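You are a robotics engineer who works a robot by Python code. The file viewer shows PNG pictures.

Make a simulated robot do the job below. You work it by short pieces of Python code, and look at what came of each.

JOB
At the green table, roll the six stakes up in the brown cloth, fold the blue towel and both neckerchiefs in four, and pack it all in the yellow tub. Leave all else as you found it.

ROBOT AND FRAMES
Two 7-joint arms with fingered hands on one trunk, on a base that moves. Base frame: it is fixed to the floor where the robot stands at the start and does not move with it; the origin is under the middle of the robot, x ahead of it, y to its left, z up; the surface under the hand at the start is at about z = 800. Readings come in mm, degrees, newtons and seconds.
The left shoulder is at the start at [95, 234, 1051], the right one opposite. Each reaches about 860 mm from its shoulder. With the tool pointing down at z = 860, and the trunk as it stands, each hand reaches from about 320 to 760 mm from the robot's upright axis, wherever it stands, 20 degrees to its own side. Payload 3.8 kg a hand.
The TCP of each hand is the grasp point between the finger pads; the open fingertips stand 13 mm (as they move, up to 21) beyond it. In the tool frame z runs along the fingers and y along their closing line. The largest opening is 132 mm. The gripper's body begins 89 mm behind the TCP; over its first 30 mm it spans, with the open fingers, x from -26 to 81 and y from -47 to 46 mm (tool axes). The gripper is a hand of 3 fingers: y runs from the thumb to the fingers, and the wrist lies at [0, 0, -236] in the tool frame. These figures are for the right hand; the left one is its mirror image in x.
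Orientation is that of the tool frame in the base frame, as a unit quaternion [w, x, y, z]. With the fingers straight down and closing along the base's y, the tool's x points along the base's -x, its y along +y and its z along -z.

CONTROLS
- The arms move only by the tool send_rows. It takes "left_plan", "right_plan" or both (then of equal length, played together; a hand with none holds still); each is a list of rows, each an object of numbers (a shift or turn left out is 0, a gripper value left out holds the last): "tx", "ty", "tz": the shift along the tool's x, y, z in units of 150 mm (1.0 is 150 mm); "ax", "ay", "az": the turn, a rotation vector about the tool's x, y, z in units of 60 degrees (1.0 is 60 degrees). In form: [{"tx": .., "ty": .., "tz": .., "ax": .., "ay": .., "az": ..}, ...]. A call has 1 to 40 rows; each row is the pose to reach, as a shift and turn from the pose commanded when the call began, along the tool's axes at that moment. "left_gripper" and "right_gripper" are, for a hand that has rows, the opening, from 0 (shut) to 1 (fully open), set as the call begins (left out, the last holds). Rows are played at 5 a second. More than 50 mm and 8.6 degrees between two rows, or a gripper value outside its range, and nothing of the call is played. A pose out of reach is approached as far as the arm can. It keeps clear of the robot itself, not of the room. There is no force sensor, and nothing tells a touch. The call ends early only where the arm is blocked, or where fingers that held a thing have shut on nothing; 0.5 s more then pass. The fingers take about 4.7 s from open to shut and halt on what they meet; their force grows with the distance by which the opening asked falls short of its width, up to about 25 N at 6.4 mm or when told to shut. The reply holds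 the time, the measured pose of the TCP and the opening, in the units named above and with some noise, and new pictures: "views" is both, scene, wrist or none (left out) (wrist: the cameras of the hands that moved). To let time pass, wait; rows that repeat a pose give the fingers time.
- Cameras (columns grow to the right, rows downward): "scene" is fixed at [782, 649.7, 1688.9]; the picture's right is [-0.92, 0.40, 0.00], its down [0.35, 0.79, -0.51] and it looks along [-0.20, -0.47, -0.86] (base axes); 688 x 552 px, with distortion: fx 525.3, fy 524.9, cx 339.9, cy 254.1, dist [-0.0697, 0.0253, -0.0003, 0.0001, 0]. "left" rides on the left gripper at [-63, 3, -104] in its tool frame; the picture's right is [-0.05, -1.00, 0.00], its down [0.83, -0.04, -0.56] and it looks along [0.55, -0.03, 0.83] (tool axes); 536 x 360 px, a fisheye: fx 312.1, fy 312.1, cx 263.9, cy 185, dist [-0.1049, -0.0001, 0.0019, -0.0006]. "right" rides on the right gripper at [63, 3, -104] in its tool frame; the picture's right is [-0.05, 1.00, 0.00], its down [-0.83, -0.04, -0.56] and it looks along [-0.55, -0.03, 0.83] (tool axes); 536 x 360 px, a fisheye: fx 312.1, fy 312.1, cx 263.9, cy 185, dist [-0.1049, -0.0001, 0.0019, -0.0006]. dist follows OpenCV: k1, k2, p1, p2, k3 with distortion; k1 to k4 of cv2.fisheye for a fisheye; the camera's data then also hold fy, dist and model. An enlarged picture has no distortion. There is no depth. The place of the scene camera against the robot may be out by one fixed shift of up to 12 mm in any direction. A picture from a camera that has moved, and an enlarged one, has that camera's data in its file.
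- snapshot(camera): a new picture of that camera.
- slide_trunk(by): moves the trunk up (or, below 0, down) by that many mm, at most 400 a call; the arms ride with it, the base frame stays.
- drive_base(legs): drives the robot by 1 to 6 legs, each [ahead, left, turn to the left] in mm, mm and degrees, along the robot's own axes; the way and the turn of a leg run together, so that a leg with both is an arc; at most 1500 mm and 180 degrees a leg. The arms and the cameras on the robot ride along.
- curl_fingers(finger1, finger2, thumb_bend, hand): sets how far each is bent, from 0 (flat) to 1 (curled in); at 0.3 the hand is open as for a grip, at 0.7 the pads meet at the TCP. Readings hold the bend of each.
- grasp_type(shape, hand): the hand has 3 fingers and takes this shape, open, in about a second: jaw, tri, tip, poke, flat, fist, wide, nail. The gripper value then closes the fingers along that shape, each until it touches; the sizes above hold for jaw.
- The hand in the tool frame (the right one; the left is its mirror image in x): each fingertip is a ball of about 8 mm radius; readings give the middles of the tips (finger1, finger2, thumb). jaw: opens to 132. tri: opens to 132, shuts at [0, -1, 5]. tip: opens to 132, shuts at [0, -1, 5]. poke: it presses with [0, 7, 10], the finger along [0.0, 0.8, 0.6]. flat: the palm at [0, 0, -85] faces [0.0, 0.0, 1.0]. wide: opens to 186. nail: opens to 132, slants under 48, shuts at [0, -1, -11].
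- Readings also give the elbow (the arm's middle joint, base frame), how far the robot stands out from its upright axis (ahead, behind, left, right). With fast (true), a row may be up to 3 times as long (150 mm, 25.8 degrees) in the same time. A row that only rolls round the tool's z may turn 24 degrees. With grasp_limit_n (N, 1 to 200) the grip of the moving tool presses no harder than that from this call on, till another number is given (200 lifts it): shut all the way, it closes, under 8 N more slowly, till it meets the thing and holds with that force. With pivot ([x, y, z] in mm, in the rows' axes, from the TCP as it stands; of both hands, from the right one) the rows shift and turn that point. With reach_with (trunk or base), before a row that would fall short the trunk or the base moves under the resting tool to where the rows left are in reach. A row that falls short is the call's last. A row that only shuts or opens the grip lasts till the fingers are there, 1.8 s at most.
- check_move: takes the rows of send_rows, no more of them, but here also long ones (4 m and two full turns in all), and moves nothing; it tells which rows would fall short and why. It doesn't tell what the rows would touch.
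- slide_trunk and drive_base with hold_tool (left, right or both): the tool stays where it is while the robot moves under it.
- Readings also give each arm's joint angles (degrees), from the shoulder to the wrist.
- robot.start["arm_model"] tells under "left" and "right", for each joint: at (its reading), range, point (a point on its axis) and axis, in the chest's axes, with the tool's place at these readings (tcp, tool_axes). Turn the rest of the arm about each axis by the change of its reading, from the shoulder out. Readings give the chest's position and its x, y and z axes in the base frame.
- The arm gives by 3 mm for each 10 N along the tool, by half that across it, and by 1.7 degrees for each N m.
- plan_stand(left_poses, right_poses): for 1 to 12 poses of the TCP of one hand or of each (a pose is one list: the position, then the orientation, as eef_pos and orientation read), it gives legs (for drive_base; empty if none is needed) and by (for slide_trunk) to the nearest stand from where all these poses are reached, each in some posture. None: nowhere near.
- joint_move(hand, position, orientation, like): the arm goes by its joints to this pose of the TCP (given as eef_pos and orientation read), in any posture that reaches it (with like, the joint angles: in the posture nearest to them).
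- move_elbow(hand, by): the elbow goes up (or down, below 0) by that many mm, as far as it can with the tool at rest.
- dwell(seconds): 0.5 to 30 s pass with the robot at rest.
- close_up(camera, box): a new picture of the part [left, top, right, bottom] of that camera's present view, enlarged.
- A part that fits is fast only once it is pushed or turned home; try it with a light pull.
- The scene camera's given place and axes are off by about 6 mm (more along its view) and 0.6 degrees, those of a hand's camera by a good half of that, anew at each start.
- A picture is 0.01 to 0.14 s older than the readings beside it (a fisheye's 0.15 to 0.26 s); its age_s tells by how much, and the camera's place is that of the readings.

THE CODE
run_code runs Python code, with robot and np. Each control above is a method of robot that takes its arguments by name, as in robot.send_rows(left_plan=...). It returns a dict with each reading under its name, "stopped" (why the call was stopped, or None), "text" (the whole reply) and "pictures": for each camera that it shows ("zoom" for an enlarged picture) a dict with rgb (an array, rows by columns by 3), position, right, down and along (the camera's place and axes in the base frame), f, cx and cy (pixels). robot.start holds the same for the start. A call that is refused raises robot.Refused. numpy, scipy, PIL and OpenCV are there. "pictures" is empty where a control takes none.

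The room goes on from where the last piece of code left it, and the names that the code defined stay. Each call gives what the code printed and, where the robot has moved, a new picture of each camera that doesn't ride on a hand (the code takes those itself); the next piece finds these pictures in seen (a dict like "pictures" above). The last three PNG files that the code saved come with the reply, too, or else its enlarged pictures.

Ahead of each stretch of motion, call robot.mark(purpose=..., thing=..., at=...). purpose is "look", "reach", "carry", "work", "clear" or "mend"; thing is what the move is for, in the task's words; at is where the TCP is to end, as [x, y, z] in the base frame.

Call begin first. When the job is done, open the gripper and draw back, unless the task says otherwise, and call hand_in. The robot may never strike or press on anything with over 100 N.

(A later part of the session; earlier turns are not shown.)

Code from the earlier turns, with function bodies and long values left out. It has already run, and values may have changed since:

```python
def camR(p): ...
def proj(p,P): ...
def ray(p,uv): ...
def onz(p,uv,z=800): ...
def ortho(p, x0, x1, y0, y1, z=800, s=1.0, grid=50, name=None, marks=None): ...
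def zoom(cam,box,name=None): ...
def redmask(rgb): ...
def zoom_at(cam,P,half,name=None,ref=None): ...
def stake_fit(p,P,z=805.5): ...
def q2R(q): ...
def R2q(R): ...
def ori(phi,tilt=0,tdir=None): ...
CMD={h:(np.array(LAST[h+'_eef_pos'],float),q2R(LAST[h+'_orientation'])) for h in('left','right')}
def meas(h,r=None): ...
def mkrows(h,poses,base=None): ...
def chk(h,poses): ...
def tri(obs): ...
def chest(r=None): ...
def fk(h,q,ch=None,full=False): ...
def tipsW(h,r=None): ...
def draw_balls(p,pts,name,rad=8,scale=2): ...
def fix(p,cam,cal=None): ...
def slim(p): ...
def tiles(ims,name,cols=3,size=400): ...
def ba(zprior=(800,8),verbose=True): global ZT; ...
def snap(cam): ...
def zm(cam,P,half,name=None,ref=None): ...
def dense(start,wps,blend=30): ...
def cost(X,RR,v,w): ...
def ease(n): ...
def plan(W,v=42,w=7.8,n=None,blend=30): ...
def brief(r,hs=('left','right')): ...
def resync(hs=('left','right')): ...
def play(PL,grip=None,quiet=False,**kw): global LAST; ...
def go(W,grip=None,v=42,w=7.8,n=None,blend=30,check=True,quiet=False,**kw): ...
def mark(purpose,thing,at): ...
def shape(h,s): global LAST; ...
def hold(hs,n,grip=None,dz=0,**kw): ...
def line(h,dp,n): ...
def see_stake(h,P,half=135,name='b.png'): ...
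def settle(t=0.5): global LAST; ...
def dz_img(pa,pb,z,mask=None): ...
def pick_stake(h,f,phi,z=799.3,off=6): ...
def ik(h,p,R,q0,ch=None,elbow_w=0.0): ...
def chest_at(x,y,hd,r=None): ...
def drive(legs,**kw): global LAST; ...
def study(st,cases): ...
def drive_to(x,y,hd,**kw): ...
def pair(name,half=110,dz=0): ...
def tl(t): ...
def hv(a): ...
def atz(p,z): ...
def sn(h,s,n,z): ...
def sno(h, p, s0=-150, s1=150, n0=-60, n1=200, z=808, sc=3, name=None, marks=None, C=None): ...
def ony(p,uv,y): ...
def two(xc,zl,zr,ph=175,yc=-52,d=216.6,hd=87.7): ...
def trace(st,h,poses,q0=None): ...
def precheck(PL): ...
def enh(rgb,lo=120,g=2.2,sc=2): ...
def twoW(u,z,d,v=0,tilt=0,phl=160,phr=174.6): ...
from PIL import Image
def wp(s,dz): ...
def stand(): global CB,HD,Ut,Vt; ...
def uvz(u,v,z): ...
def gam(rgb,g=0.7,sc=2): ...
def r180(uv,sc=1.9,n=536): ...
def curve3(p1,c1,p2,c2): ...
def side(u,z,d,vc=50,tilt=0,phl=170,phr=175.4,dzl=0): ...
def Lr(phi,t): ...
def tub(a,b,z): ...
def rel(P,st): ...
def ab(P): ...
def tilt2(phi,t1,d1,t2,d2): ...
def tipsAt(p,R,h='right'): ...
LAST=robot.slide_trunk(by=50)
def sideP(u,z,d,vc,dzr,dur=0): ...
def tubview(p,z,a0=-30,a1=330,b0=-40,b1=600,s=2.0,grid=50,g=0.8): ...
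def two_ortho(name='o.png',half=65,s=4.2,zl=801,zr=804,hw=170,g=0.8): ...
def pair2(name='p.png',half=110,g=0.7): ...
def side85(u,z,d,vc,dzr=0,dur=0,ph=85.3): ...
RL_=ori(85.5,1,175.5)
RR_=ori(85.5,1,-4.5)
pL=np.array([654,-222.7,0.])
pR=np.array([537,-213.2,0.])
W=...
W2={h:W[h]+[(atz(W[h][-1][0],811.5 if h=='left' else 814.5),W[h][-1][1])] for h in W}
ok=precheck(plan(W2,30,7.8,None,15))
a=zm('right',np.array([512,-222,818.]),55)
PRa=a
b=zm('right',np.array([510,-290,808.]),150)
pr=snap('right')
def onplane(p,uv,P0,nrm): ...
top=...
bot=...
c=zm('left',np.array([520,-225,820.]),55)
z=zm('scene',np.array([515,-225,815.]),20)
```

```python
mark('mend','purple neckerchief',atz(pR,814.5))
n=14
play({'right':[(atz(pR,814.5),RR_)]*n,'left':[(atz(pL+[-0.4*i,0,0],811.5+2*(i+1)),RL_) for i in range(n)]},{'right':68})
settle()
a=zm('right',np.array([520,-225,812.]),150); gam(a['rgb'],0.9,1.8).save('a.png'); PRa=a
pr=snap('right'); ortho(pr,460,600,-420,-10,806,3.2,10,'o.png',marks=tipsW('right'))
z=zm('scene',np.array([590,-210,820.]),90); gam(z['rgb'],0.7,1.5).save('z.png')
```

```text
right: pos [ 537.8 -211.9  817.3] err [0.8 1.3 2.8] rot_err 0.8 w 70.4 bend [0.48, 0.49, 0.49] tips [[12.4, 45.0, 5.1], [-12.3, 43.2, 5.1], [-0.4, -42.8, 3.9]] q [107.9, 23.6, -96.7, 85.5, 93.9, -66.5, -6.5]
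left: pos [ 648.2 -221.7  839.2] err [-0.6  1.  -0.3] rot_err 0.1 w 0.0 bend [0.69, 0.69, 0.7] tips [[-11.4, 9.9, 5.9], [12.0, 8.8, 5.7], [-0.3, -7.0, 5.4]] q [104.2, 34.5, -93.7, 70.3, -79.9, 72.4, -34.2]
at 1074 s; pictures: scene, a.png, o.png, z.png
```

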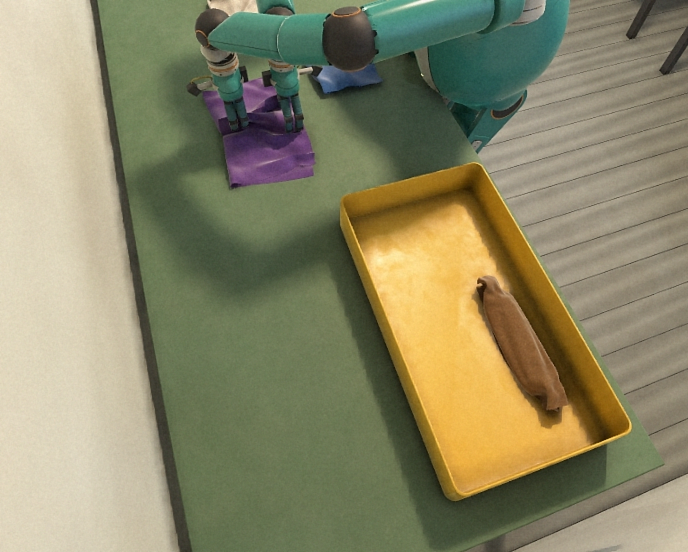

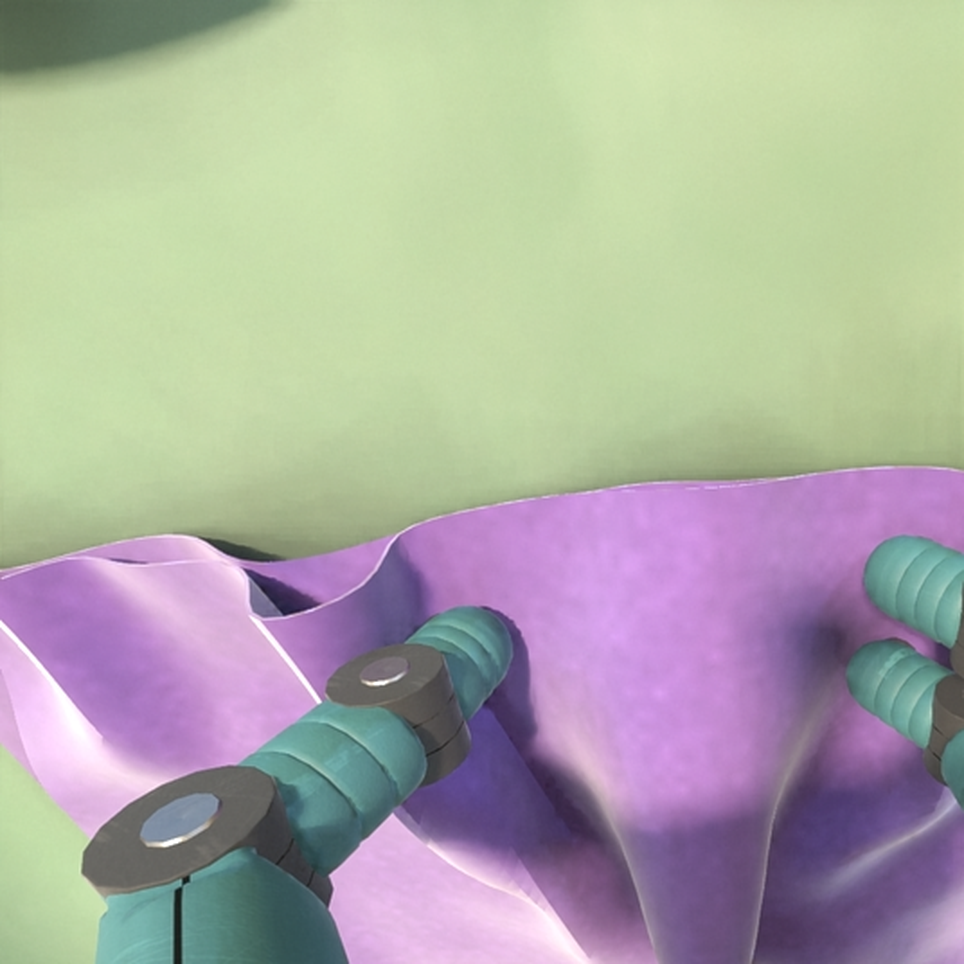

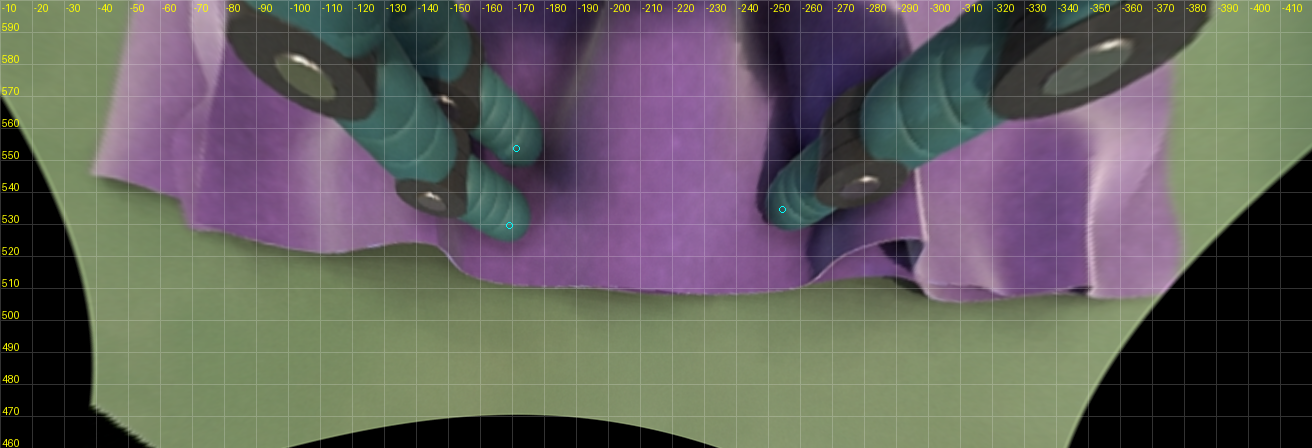

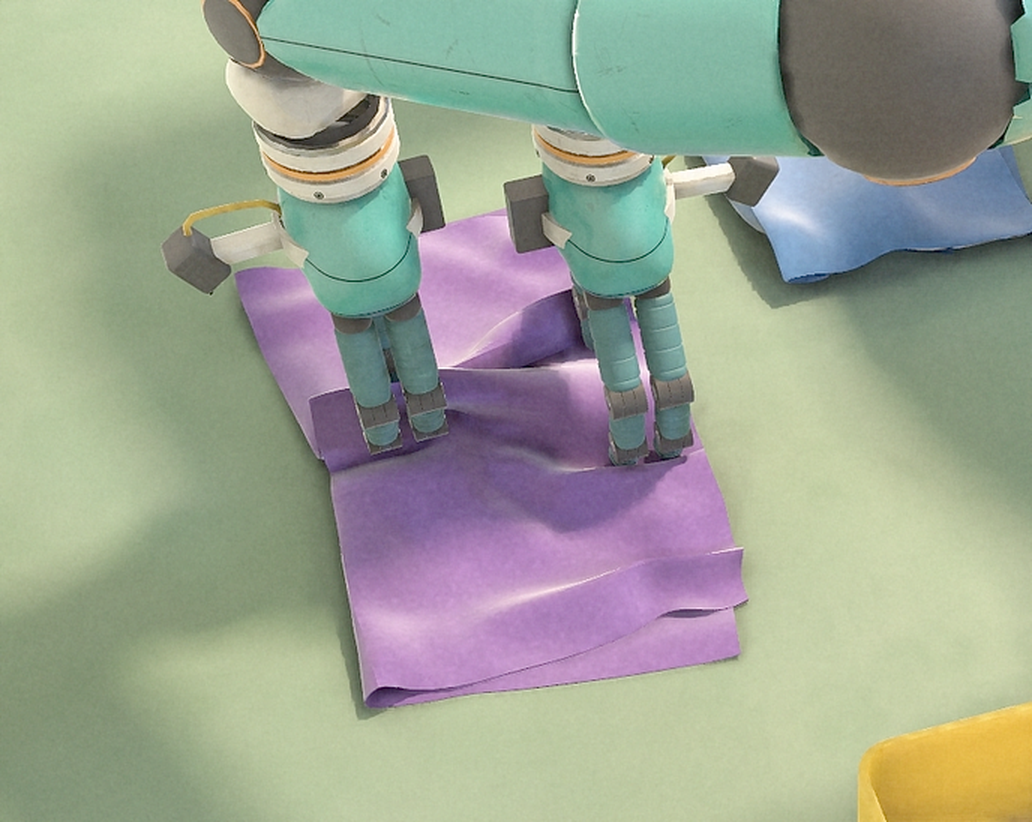

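```python
rv=[];tp=[]
for i in range(8):
    r=robot.snapshot(camera='left'); p,R=meas('right',r); rv.append(np.degrees((CMD['right'][1].inv()*R).as_rotvec())); tp.append([p+R.apply(t) for t in r['right_fingertips']])
print(np.mean(rv,0).round(2),np.std(rv,0).round(2)); print(np.mean(tp,0).round(2))
top=np.array([(0,578),(90,557),(165,565),(235,560),(250,615),(300,615),(365,580),(400,535),(430,520),(620,488)])/1.8
bot=np.array([(0,575),(100,545),(180,535),(240,558),(300,560),(380,540),(430,520),(620,488)])/1.8
for nm,uv in (('top',top),('bot',bot)):
    X=onplane(PRa,uv,[508.5,-213,0],hv(-2)); print(nm,np.round(X[:,1:]).astype(int).tolist(),np.linalg.norm(np.diff(X,axis=0),axis=1).sum())
b=zm('right',np.array([510,-300,810.]),85); gam(b['rgb'],0.9,1.8).save('b.png')
c=zm('right',np.array([520,-125,810.]),85); gam(c['rgb'],0.9,1.8).save('c.png')
```

```text
Traceback (most recent call last):
  File "code292", line 3, in <module>
    r=robot.snapshot(camera='left'); p,R=meas('right',r); rv.append(np.degrees((CMD['right'][1].inv()*R).as_rotvec())); tp.append([p+R.apply(t) for t in r['right_fingertips']])
                                         ~~~~^^^^^^^^^^^
  File "code5", line 16, in meas
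    r=r or LAST; return np.array(r[h+'_eef_pos'],float),q2R(r[h+'_orientation'])
                                 ~^^^^^^^^^^^^^^
KeyError: 'right_eef_pos'
at 1074 s; pictures: none, as the robot has not moved
```

```python
p,R=meas('right'); print(np.degrees((CMD['right'][1].inv()*R).as_rotvec()).round(2), tipsW('right').round(1))
top=np.array([(0,578),(90,557),(165,565),(235,560),(250,615),(300,615),(365,580),(400,535),(430,520),(620,488)])/1.8
bot=np.array([(0,575),(100,545),(180,535),(240,558),(300,560),(380,540),(430,520),(620,488)])/1.8
for nm,uv in (('top',top),('bot',bot)):
    X=onplane(PRa,uv,[508.5,-213,0],hv(-2)); print(nm,np.round(X[:,1:]).astype(int).tolist(),np.linalg.norm(np.diff(X,axis=0),axis=1).sum())
b=zm('right',np.array([510,-300,810.]),85); gam(b['rgb'],0.9,1.8).save('b.png')
c=zm('right',np.array([520,-125,810.]),85); gam(c['rgb'],0.9,1.8).save('c.png')
```

```text
[-0.6 -0.   0.2] [[ 529.6 -169.3  812.1]
 [ 553.5 -171.5  812.5]
 [ 534.6 -254.7  812.6]]
top [[-323, 822], [-312, 816], [-293, 823], [-281, 824], [-266, 844], [-258, 845], [-254, 836], [-255, 819], [-252, 814], [-219, 807]] 144.55269990958215
bot [[-324, 820], [-315, 810], [-301, 809], [-280, 823], [-269, 826], [-258, 821], [-252, 814], [-219, 807]] 119.58785707603825
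at 1074 s; pictures: b.png, c.png
```

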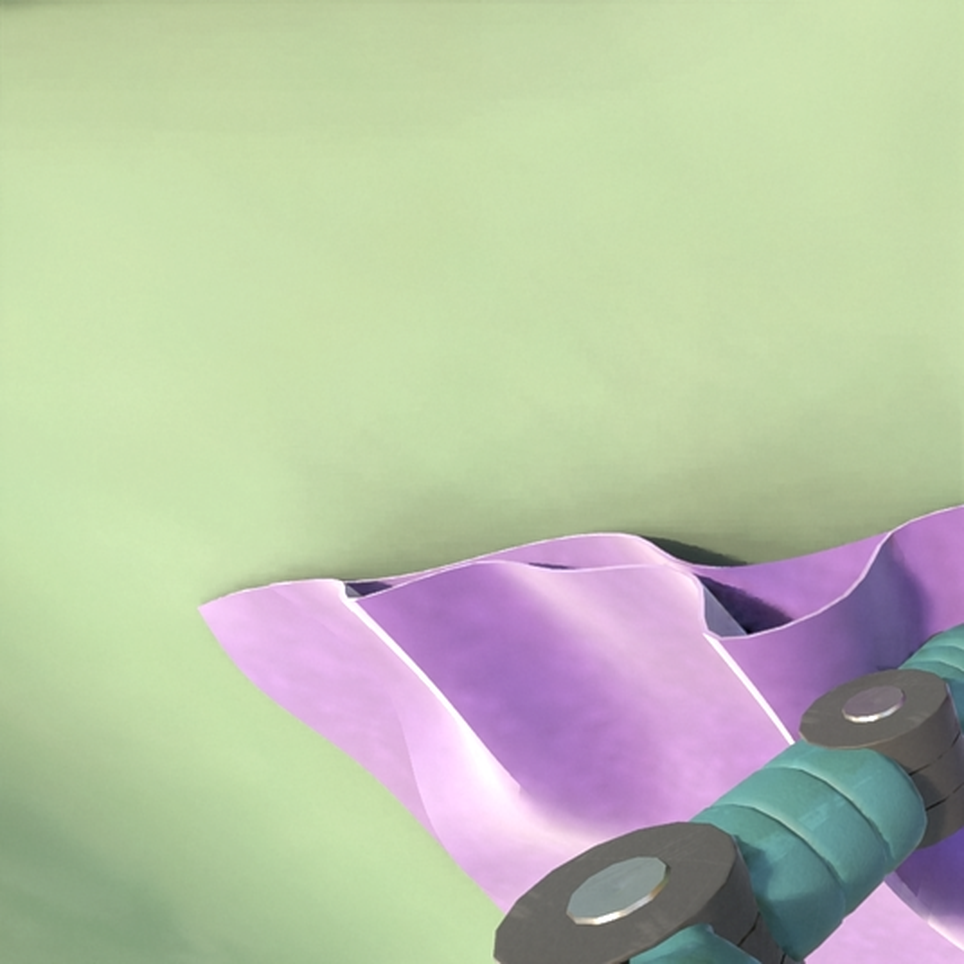

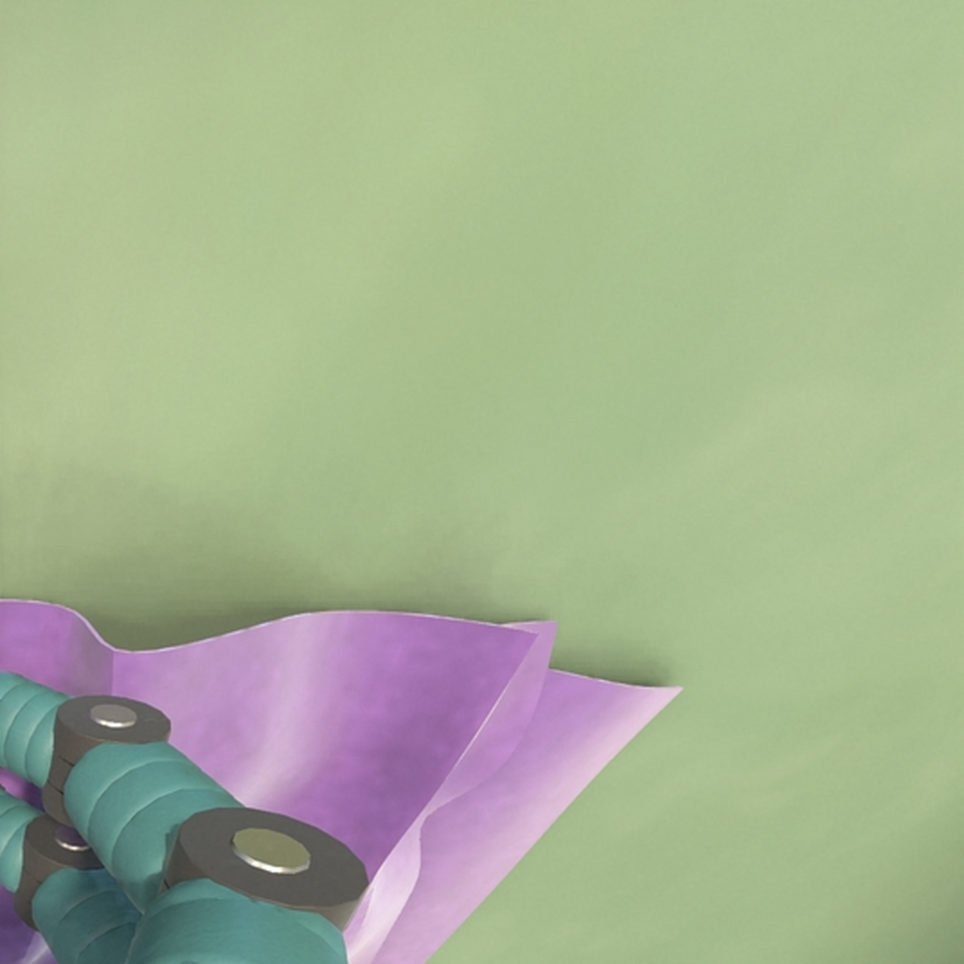

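```python
mark('reach','purple neckerchief',atz(pR,814))
RR3=tilt2(85.5,0.6,85.5,1,-4.5)
n=8; p0=CMD['left'][0].copy()
play({'right':[(atz(pR,814),RR3)]*n,'left':[(p0+np.array([-0.5,0,2.])*(i+1),RL_) for i in range(n)]},{'right':28})
settle()
a=zm('right',np.array([515,-215,815.]),100); gam(a['rgb'],0.9,1.8).save('a.png'); PRa=a
```

```text
right: pos [ 536.9 -212.8  816. ] err [-0.1  0.4  2. ] rot_err 0.2 w 16.9 bend [0.67, 0.67, 0.66] tips [[11.9, 14.0, 3.0], [-12.2, 13.6, 3.7], [0.2, -12.8, 2.0]] q [107.8, 23.6, -96.8, 85.7, 93.6, -66.4, -6.3]
left: pos [ 644.7 -221.6  855.8] err [-0.1  1.1  0.3] rot_err 0.1 w 0.0 bend [0.69, 0.69, 0.7] tips [[-11.4, 9.9, 5.9], [12.0, 8.8, 5.7], [-0.2, -5.8, 4.7]] q [105.6, 35.8, -93.1, 72.4, -79.4, 73.6, -33.1]
at 1077 s; pictures: scene, a.png
```

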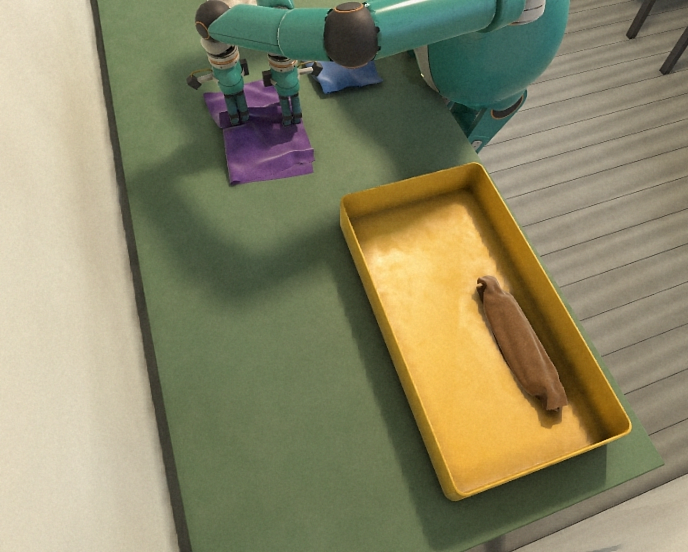

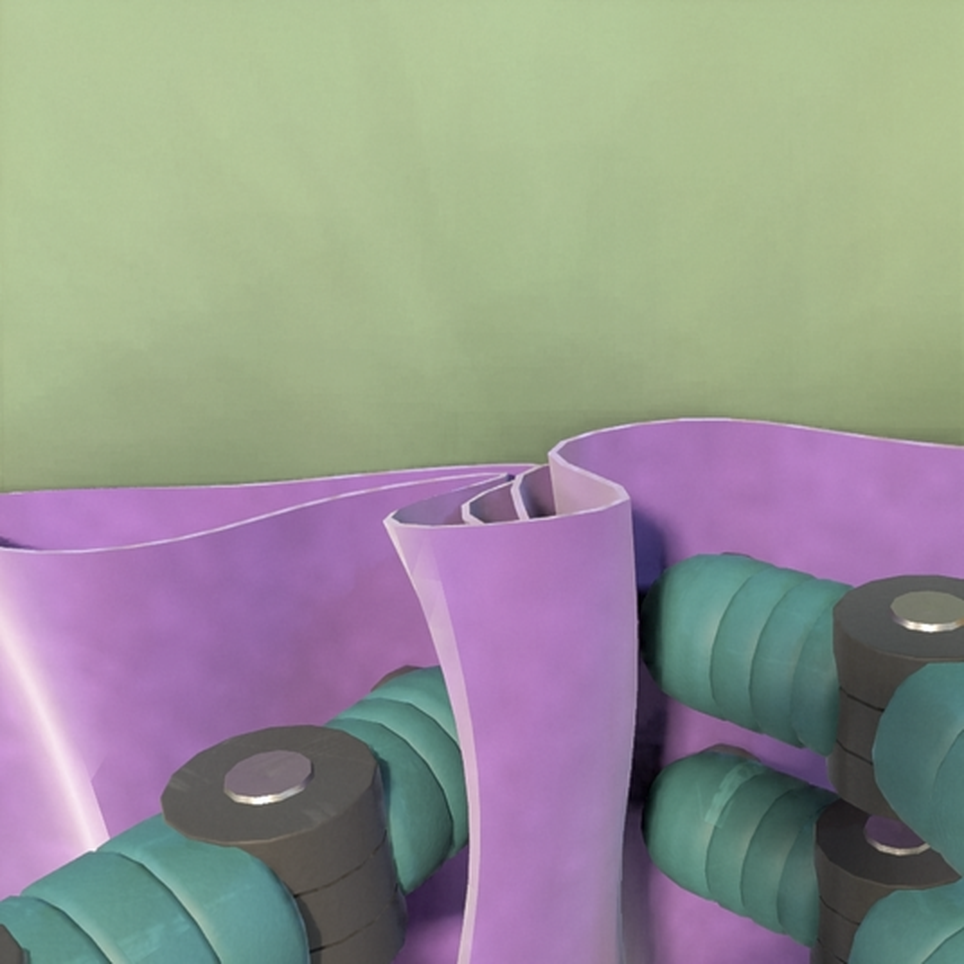

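```python
hold(['right'],6,{'right':0},dz=1.0)
a=zm('right',np.array([515,-215,815.]),100); gam(a['rgb'],0.9,1.6).save('a.png')
stand()
RLh=ori(85.3,2,175.3); RRh=ori(85.3,2,-4.7)
EL=uvz(530,60,1005); ER=uvz(413,60,1008); print(EL,ER)
W={'left':[(np.array([650,-222,872.]),RL_),(np.array([642,-222,930.]),RLh),(EL,RLh)],
   'right':[(np.array([535,-213,868.]),RR_),(np.array([526,-213,932.]),RRh),(ER,RRh)]}
mark('work','purple neckerchief',ER)
go(W,v=22,blend=15)
settle(1.0)
z=zm('scene',np.array([560,-215,900.]),75); gam(z['rgb'],0.7,1.5).save('z.png')
pl=snap('left'); pr=snap('right')
W_=Image.new('RGB',(1072,1440)); W_.paste(gam(pl['rgb'],0.8,2),(0,0)); W_.paste(gam(pr['rgb'],0.7,2),(0,720)); W_.save('b.png')
```

```text
right: pos [ 536.9 -212.8  816.2] err [-0.1  0.4  1.2] rot_err 0.2 w 8.8 bend [0.7, 0.7, 0.69] tips [[12.0, 8.6, 3.0], [-11.6, 7.4, 2.8], [0.0, -6.6, 1.2]] q [107.8, 23.6, -96.8, 85.8, 93.6, -66.5, -6.3]
[ 619.7 -221.1 1005. ] [ 503.1 -211.5 1008. ]
left: pos [ 619.3 -219.9 1004.9] err [-0.4  1.2 -0.1] rot_err 0.4 w 0.0 bend [0.69, 0.69, 0.7] tips [[-11.4, 9.9, 5.9], [12.0, 8.8, 5.7], [-0.2, -5.8, 4.7]] q [118.2, 43.0, -87.8, 78.9, -70.0, 86.4, -30.7]
right: pos [ 503.5 -211.8 1008.6] err [ 0.4 -0.3  0.6] rot_err 0.2 w 3.2 bend [0.7, 0.7, 0.71] tips [[12.7, 8.4, 3.5], [-12.0, 7.3, 5.3], [0.0, -6.5, 1.9]] q [124.7, 33.1, -85.2, 96.0, 108.2, -81.0, -2.8]
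at 1083 s; pictures: scene, a.png, z.png, b.png
```

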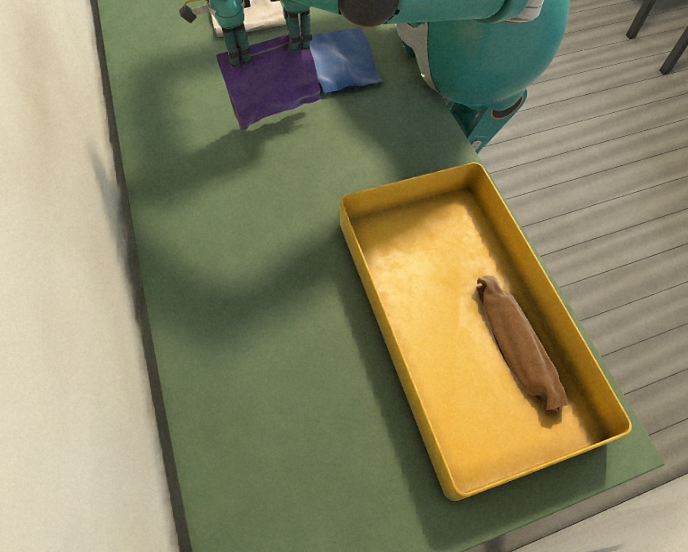

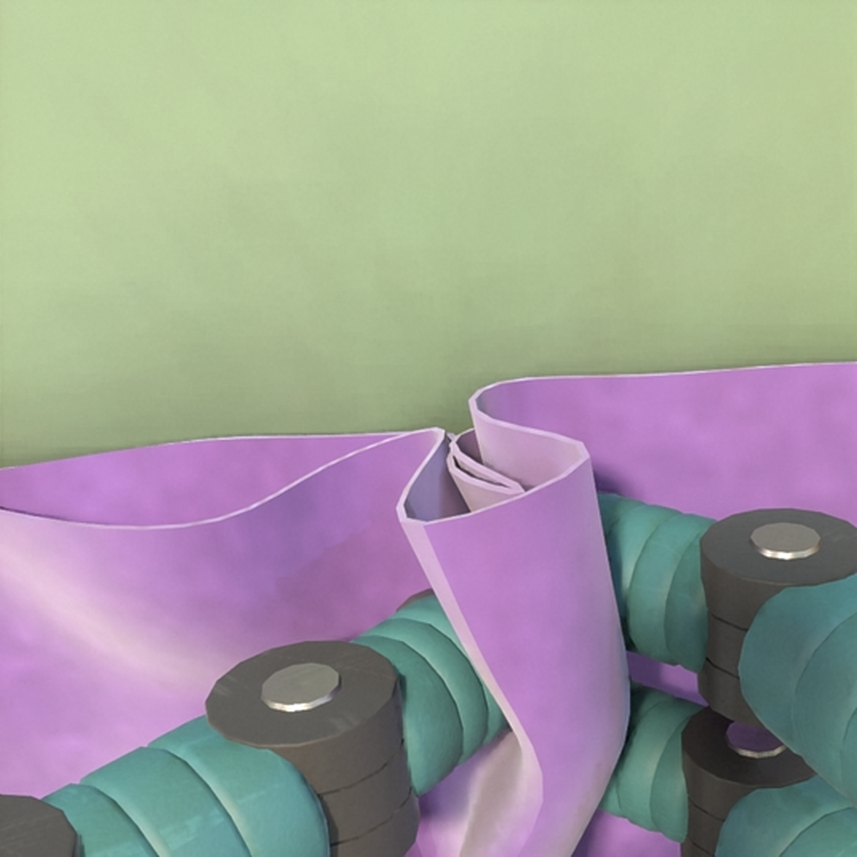

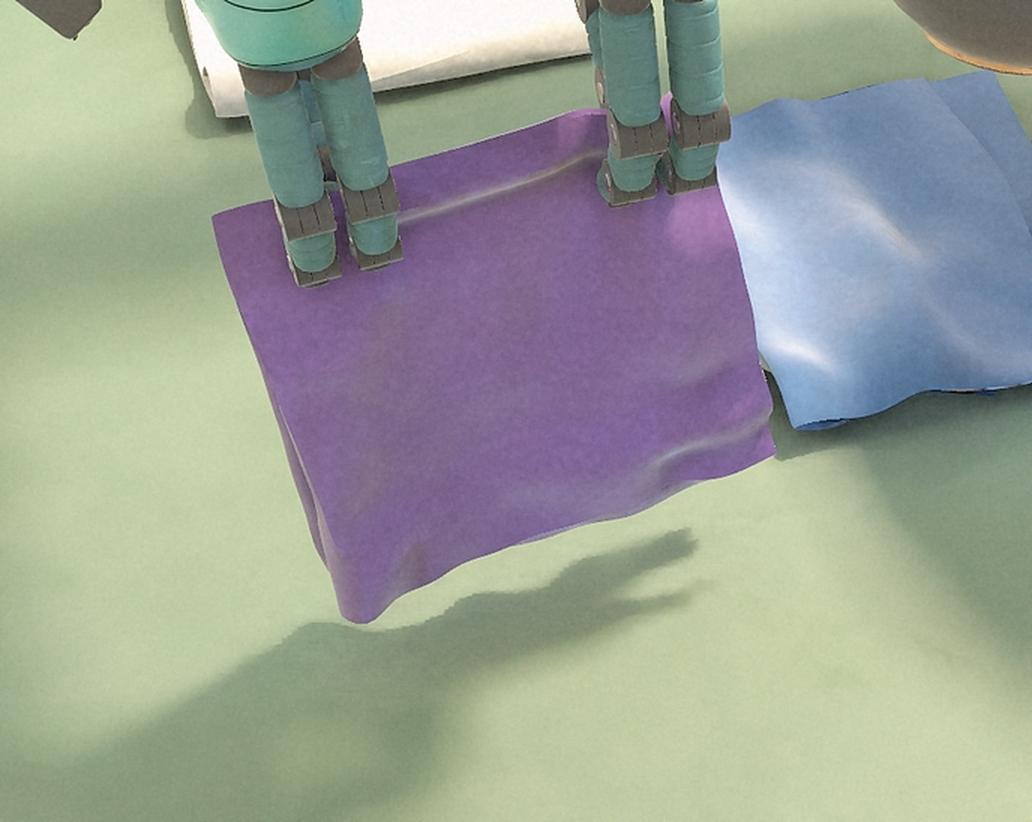

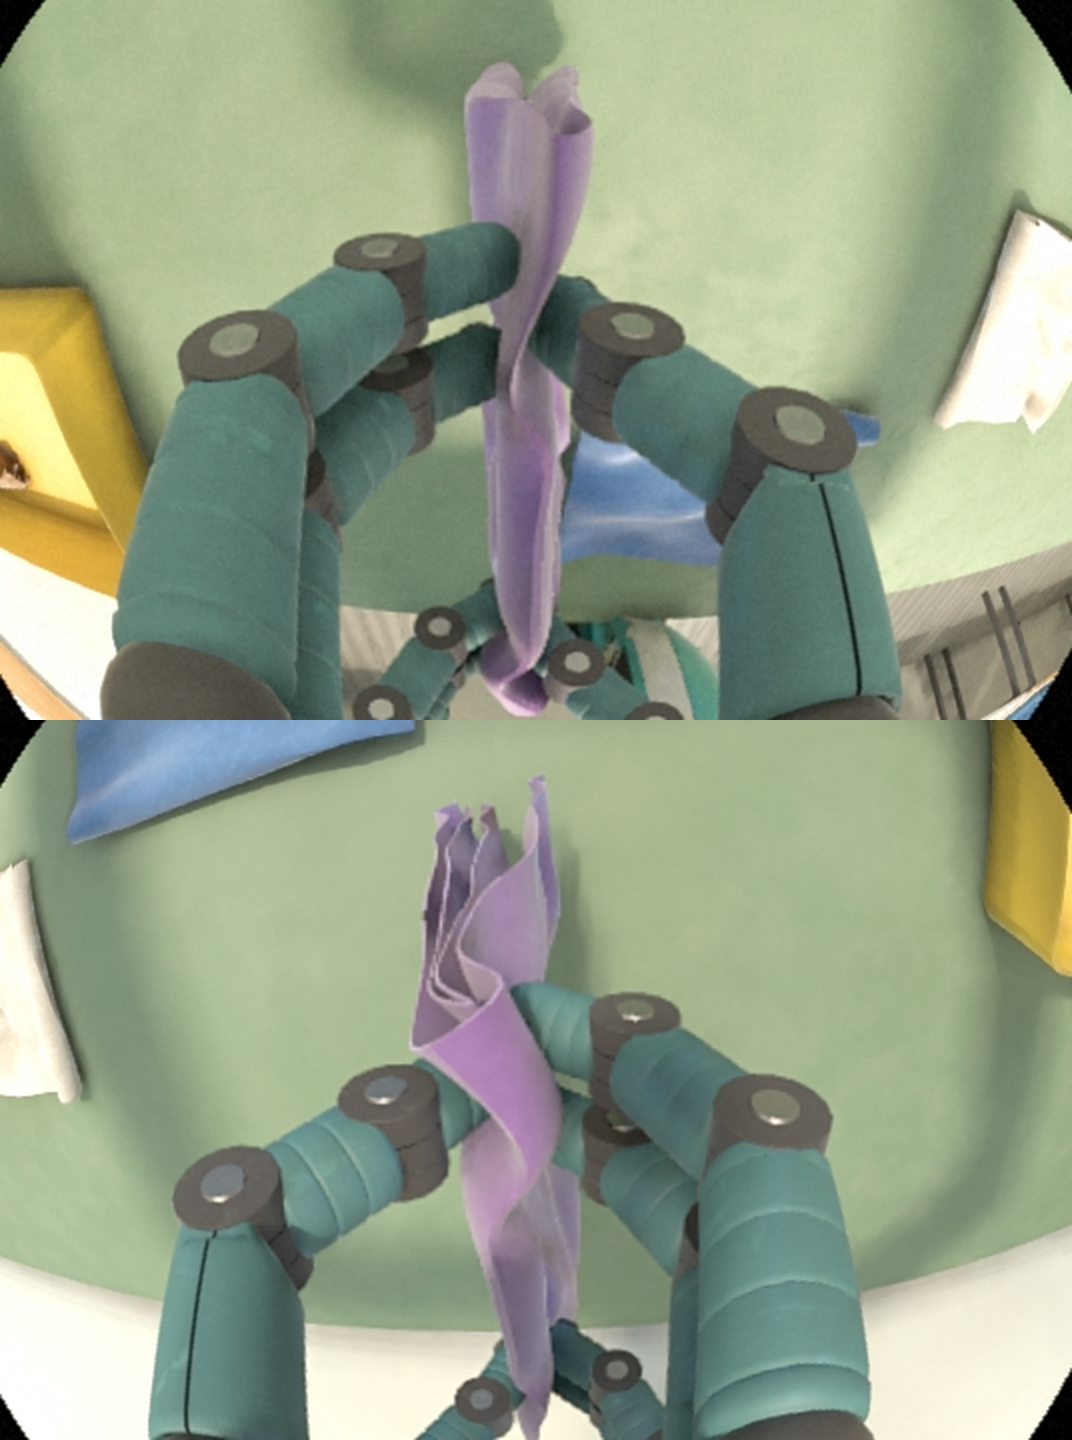

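```python
print(tri([(z,[np.array([775,455])/1.5]),(pr,[np.array([540,57])/2])]))
print(tri([(z,[np.array([355,622])/1.5]),(pl,[np.array([497,64])/2])]))
hd=-6.0; uL,uR,v0=505,388,-28
B=tub(242,80,0)-hv(hd)*uL-hv(hd+90)*v0; print(B)
st=(B[0],B[1],hd)
RL4=ori(84,2,174); RR4=ori(84,2,-6)
seq=[(80,975),(105,935),(140,897),(200,872),(280,862),(352,856)]
for h,a_,R in (('left',242,RL4),('right',125,RR4)):
    for row in trace(st,h,[(tub(a_,b_,z_),R) for b_,z_ in seq]): print(h,row)
```

```text
(array([ 460.3, -194.7,  860.2]), [0.8312152718343745, 0.8312152718343878])
(array([ 647.3, -208.1,  826.9]), [2.1135051036245636, 2.1135051036245858])
[  3.7 259.9   0. ]
left (0, [119, 30, -88, 75, -71, 83, -23], [399, 454, 1241])
left (0, [115, 34, -90, 80, -74, 79, -23], [404, 476, 1223])
left (0, [111, 38, -92, 84, -77, 75, -23], [407, 506, 1207])
left (0, [107, 46, -94, 90, -79, 72, -26], [401, 555, 1199])
left (0, [105, 57, -96, 95, -81, 70, -33], [382, 615, 1199])
left (0, [102, 66, -97, 96, -81, 69, -41], [359, 661, 1200])
right (0, [120, 48, -88, 115, 104, -77, 1], [320, -95, 1271])
right (0, [118, 42, -90, 112, 99, -74, 3], [337, -68, 1249])
right (0, [115, 34, -92, 107, 95, -71, 6], [351, -31, 1225])
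right (0, [114, 22, -93, 96, 95, -71, 6], [359, 30, 1202])
right (0, [115, 8, -91, 78, 97, -73, 2], [349, 108, 1181])
right (0, [115, -8, -89, 54, 99, -76, -6], [317, 185, 1159])
at 1083 s; pictures: none, as the robot has not moved
```

```python
stand(); mark('carry','purple neckerchief',tub(125,345,856))
RLh=ori(HD+90,2,HD+180); RRh=ori(HD+90,2,HD)
go({'left':[(uvz(uL,v0,988),RLh)],'right':[(uvz(uR,v0,982),RRh)]},v=26,quiet=True)
drive_to(B[0],B[1]-8,hd); stand(); settle(0.6)
print(ab(CMD['left'][0]),ab(CMD['right'][0]),LAST['left_elbow'])
z=zm('scene',tub(180,40,900),80); gam(z['rgb'],0.7,1.5).save('z.png')
pl=snap('left'); pr=snap('right')
W_=Image.new('RGB',(1072,1440)); W_.paste(gam(pl['rgb'],0.8,2),(0,0)); W_.paste(gam(pr['rgb'],0.7,2),(0,720)); W_.save('b.png')
```

```text
base [10.3, 254.9, -6.4] None 1089.0
left: pos [505.8 169.  987.5] err [0. 0. 0.] rot_err 0.0 w 0.0 bend [0.69, 0.69, 0.7] tips [[-11.4, 9.9, 5.9], [12.0, 8.8, 5.7], [-0.2, -5.8, 4.7]] q [119.3, 30.9, -87.2, 74.7, -70.4, 84.6, -22.8]
right: pos [390.5 181.5 982. ] err [0. 0. 0.] rot_err 0.0 w 2.3 bend [0.7, 0.7, 0.71] tips [[12.7, 8.4, 3.5], [-12.0, 7.3, 5.3], [0.0, -6.5, 1.9]] q [120.8, 48.0, -87.2, 114.8, 104.4, -77.4, 0.1]
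(245.8, 70.1) (129.8, 70.5) [402.0, 445.0, 1246.9]
at 1090 s; pictures: scene, z.png, b.png
```

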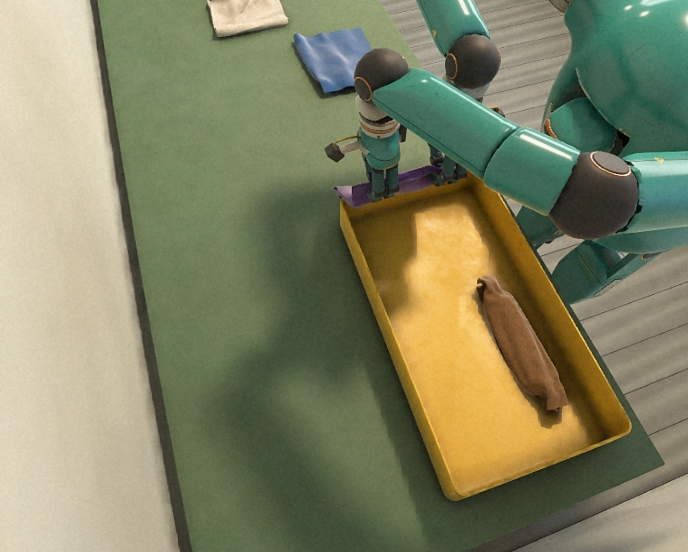

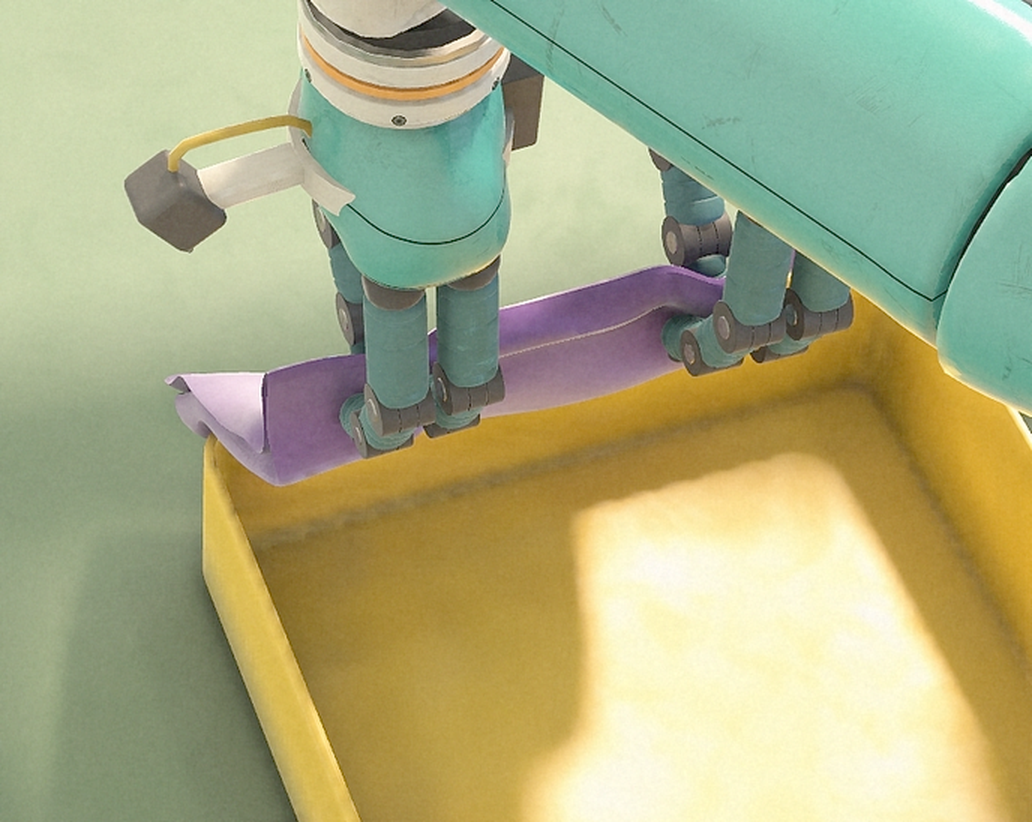

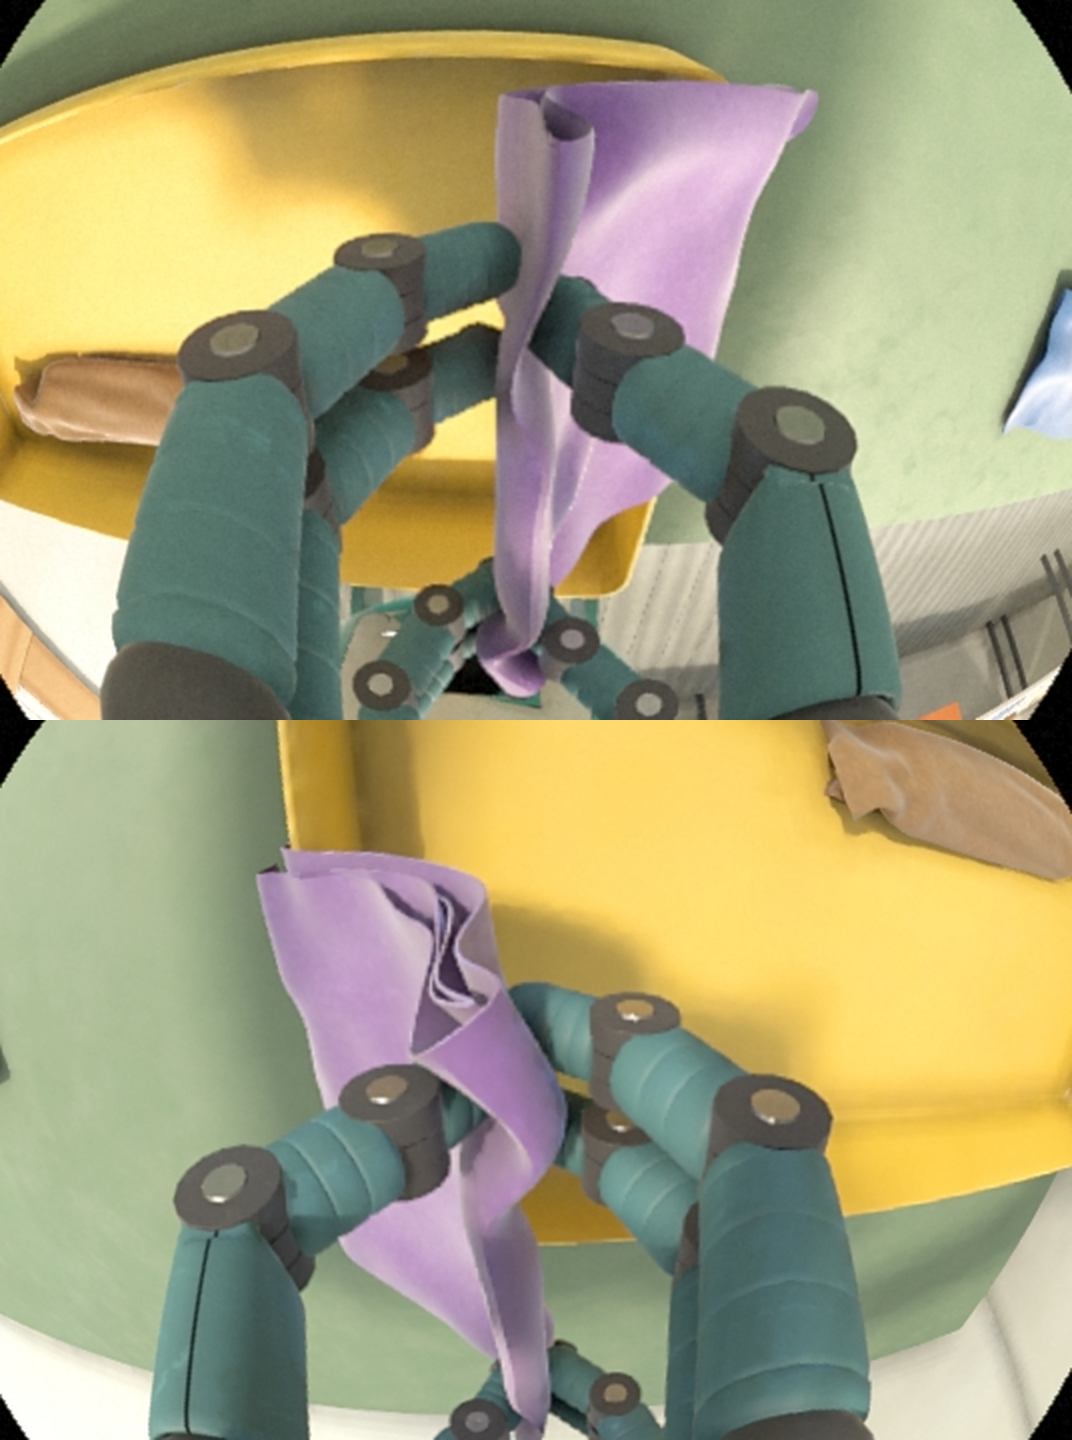

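```python
print('far rim',[ab(x) for x in onz(pl,[np.array([300,68])/2,np.array([480,57])/2,np.array([620,62])/2],884)])
print('roll',[ab(x) for x in onz(pr,[np.array([860,100])/2,np.array([950,130])/2,np.array([1050,158])/2],815)])
seq=[(92,945),(125,905),(170,880),(215,868)]
RLk=ori(80,2,170); RRk=ori(80,2,-10)
W={'left':[(tub(236,b_,z_),RL4) for b_,z_ in seq],'right':[(tub(120,b_-4,z_+0),RR4) for b_,z_ in seq]}
go(W,v=22,blend=20)
settle(0.6)
z=zm('scene',tub(180,130,840),80); gam(z['rgb'],0.7,1.5).save('z.png')
pl=snap('left'); pr=snap('right')
W_=Image.new('RGB',(1072,1440)); W_.paste(gam(pl['rgb'],0.8,2),(0,0)); W_.paste(gam(pr['rgb'],0.7,2),(0,720)); W_.save('b.png')
```

```text
far rim [(284.8, 150.1), (285.5, 87.3), (286.9, 41.4)]
roll [(97.5, 241.8), (102.8, 309.2), (98.9, 421.5)]
left: pos [510.4 314.9 867.5] err [-0.8  0.7 -0.5] rot_err 0.2 w 0.0 bend [0.69, 0.69, 0.7] tips [[-11.4, 9.9, 5.9], [12.0, 8.8, 5.7], [-0.2, -5.8, 4.7]] q [106.3, 50.6, -94.8, 94.9, -80.7, 71.3, -25.8]
right: pos [395.4 322.9 867.5] err [ 0.   0.6 -0.5] rot_err 0.3 w 2.3 bend [0.7, 0.7, 0.71] tips [[12.7, 8.4, 3.5], [-12.0, 7.3, 5.3], [0.0, -6.5, 1.9]] q [114.0, 18.5, -91.8, 93.3, 94.2, -71.8, 7.6]
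at 1093 s; pictures: scene, z.png, b.png
```

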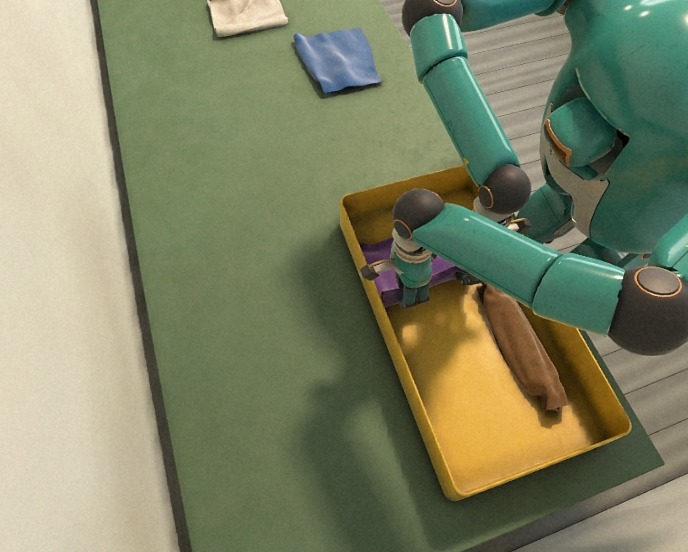

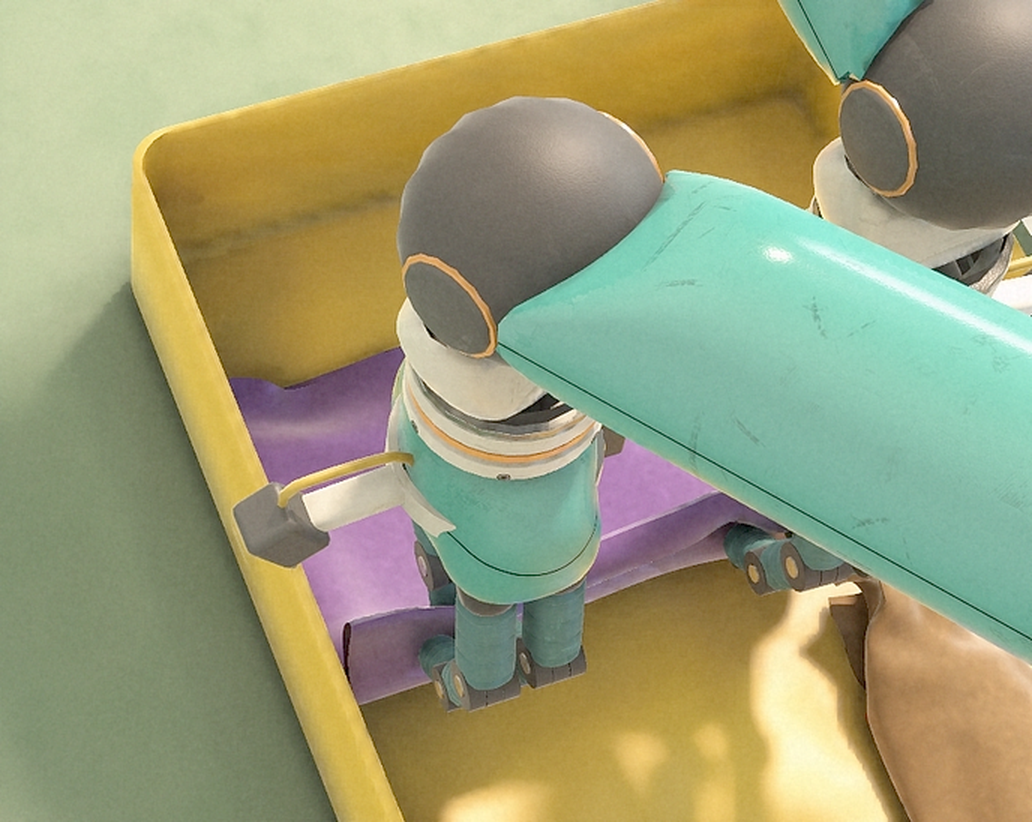

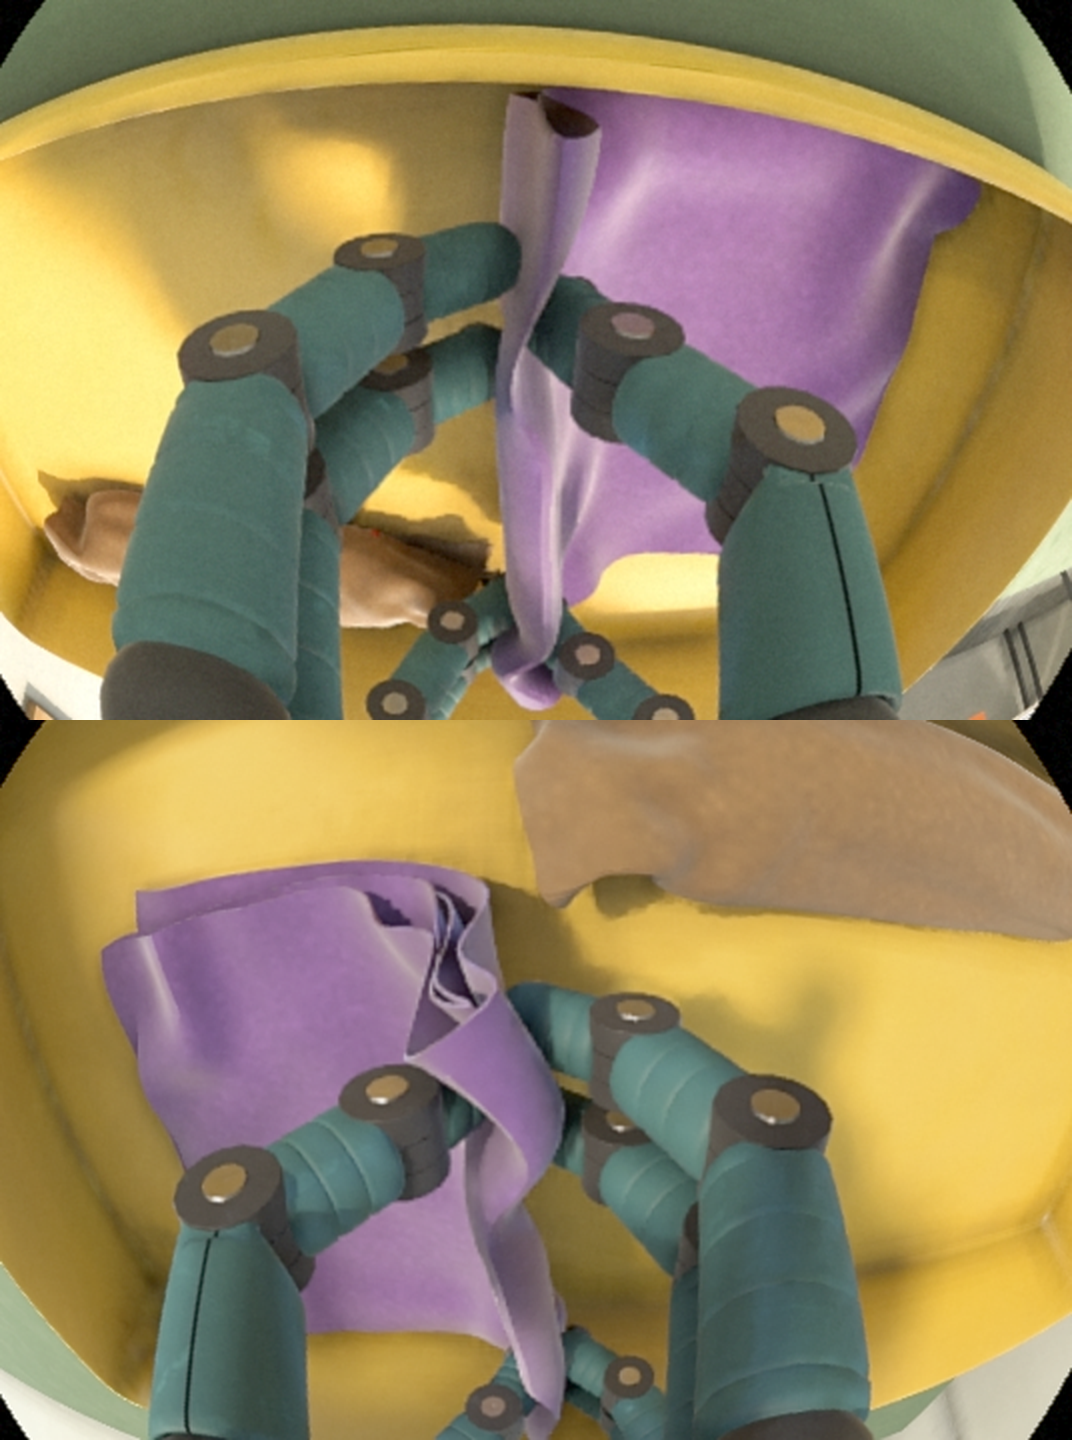

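```python
Wl=[(243,232,868),(246,280,860),(246,352,846)]; Wr=[(127,226,872),(130,273,868),(130,345,856)]
W={'left':[(tub(*p),RL4) for p in Wl],'right':[(tub(*p),RR4) for p in Wr]}
go(W,v=18,blend=20)
settle(0.6); print(LAST['left_elbow'])
z=zm('scene',tub(180,280,840),90); gam(z['rgb'],0.7,1.5).save('z.png')
pl=snap('left'); pr=snap('right')
W_=Image.new('RGB',(1072,1440)); W_.paste(gam(pl['rgb'],0.8,2),(0,0)); W_.paste(gam(pr['rgb'],0.7,2),(0,720)); W_.save('b.png')
```

```text
left: pos [534.7 450.1 845.6] err [-0.7  0.7 -0.4] rot_err 0.2 w 0.0 bend [0.69, 0.69, 0.7] tips [[-11.4, 9.9, 5.9], [12.0, 8.8, 5.7], [-0.2, -5.8, 4.7]] q [99.6, 66.7, -95.3, 95.8, -82.2, 69.0, -41.9]
right: pos [419.3 454.6 855.5] err [-0.1  0.1 -0.5] rot_err 0.2 w 2.3 bend [0.7, 0.7, 0.71] tips [[12.7, 8.4, 3.5], [-12.0, 8.1, 5.5], [0.0, -6.5, 1.9]] q [115.6, -8.2, -89.3, 53.4, 99.0, -75.9, -5.9]
[360.2, 659.1, 1192.0]
at 1096 s; pictures: scene, z.png, b.png
```

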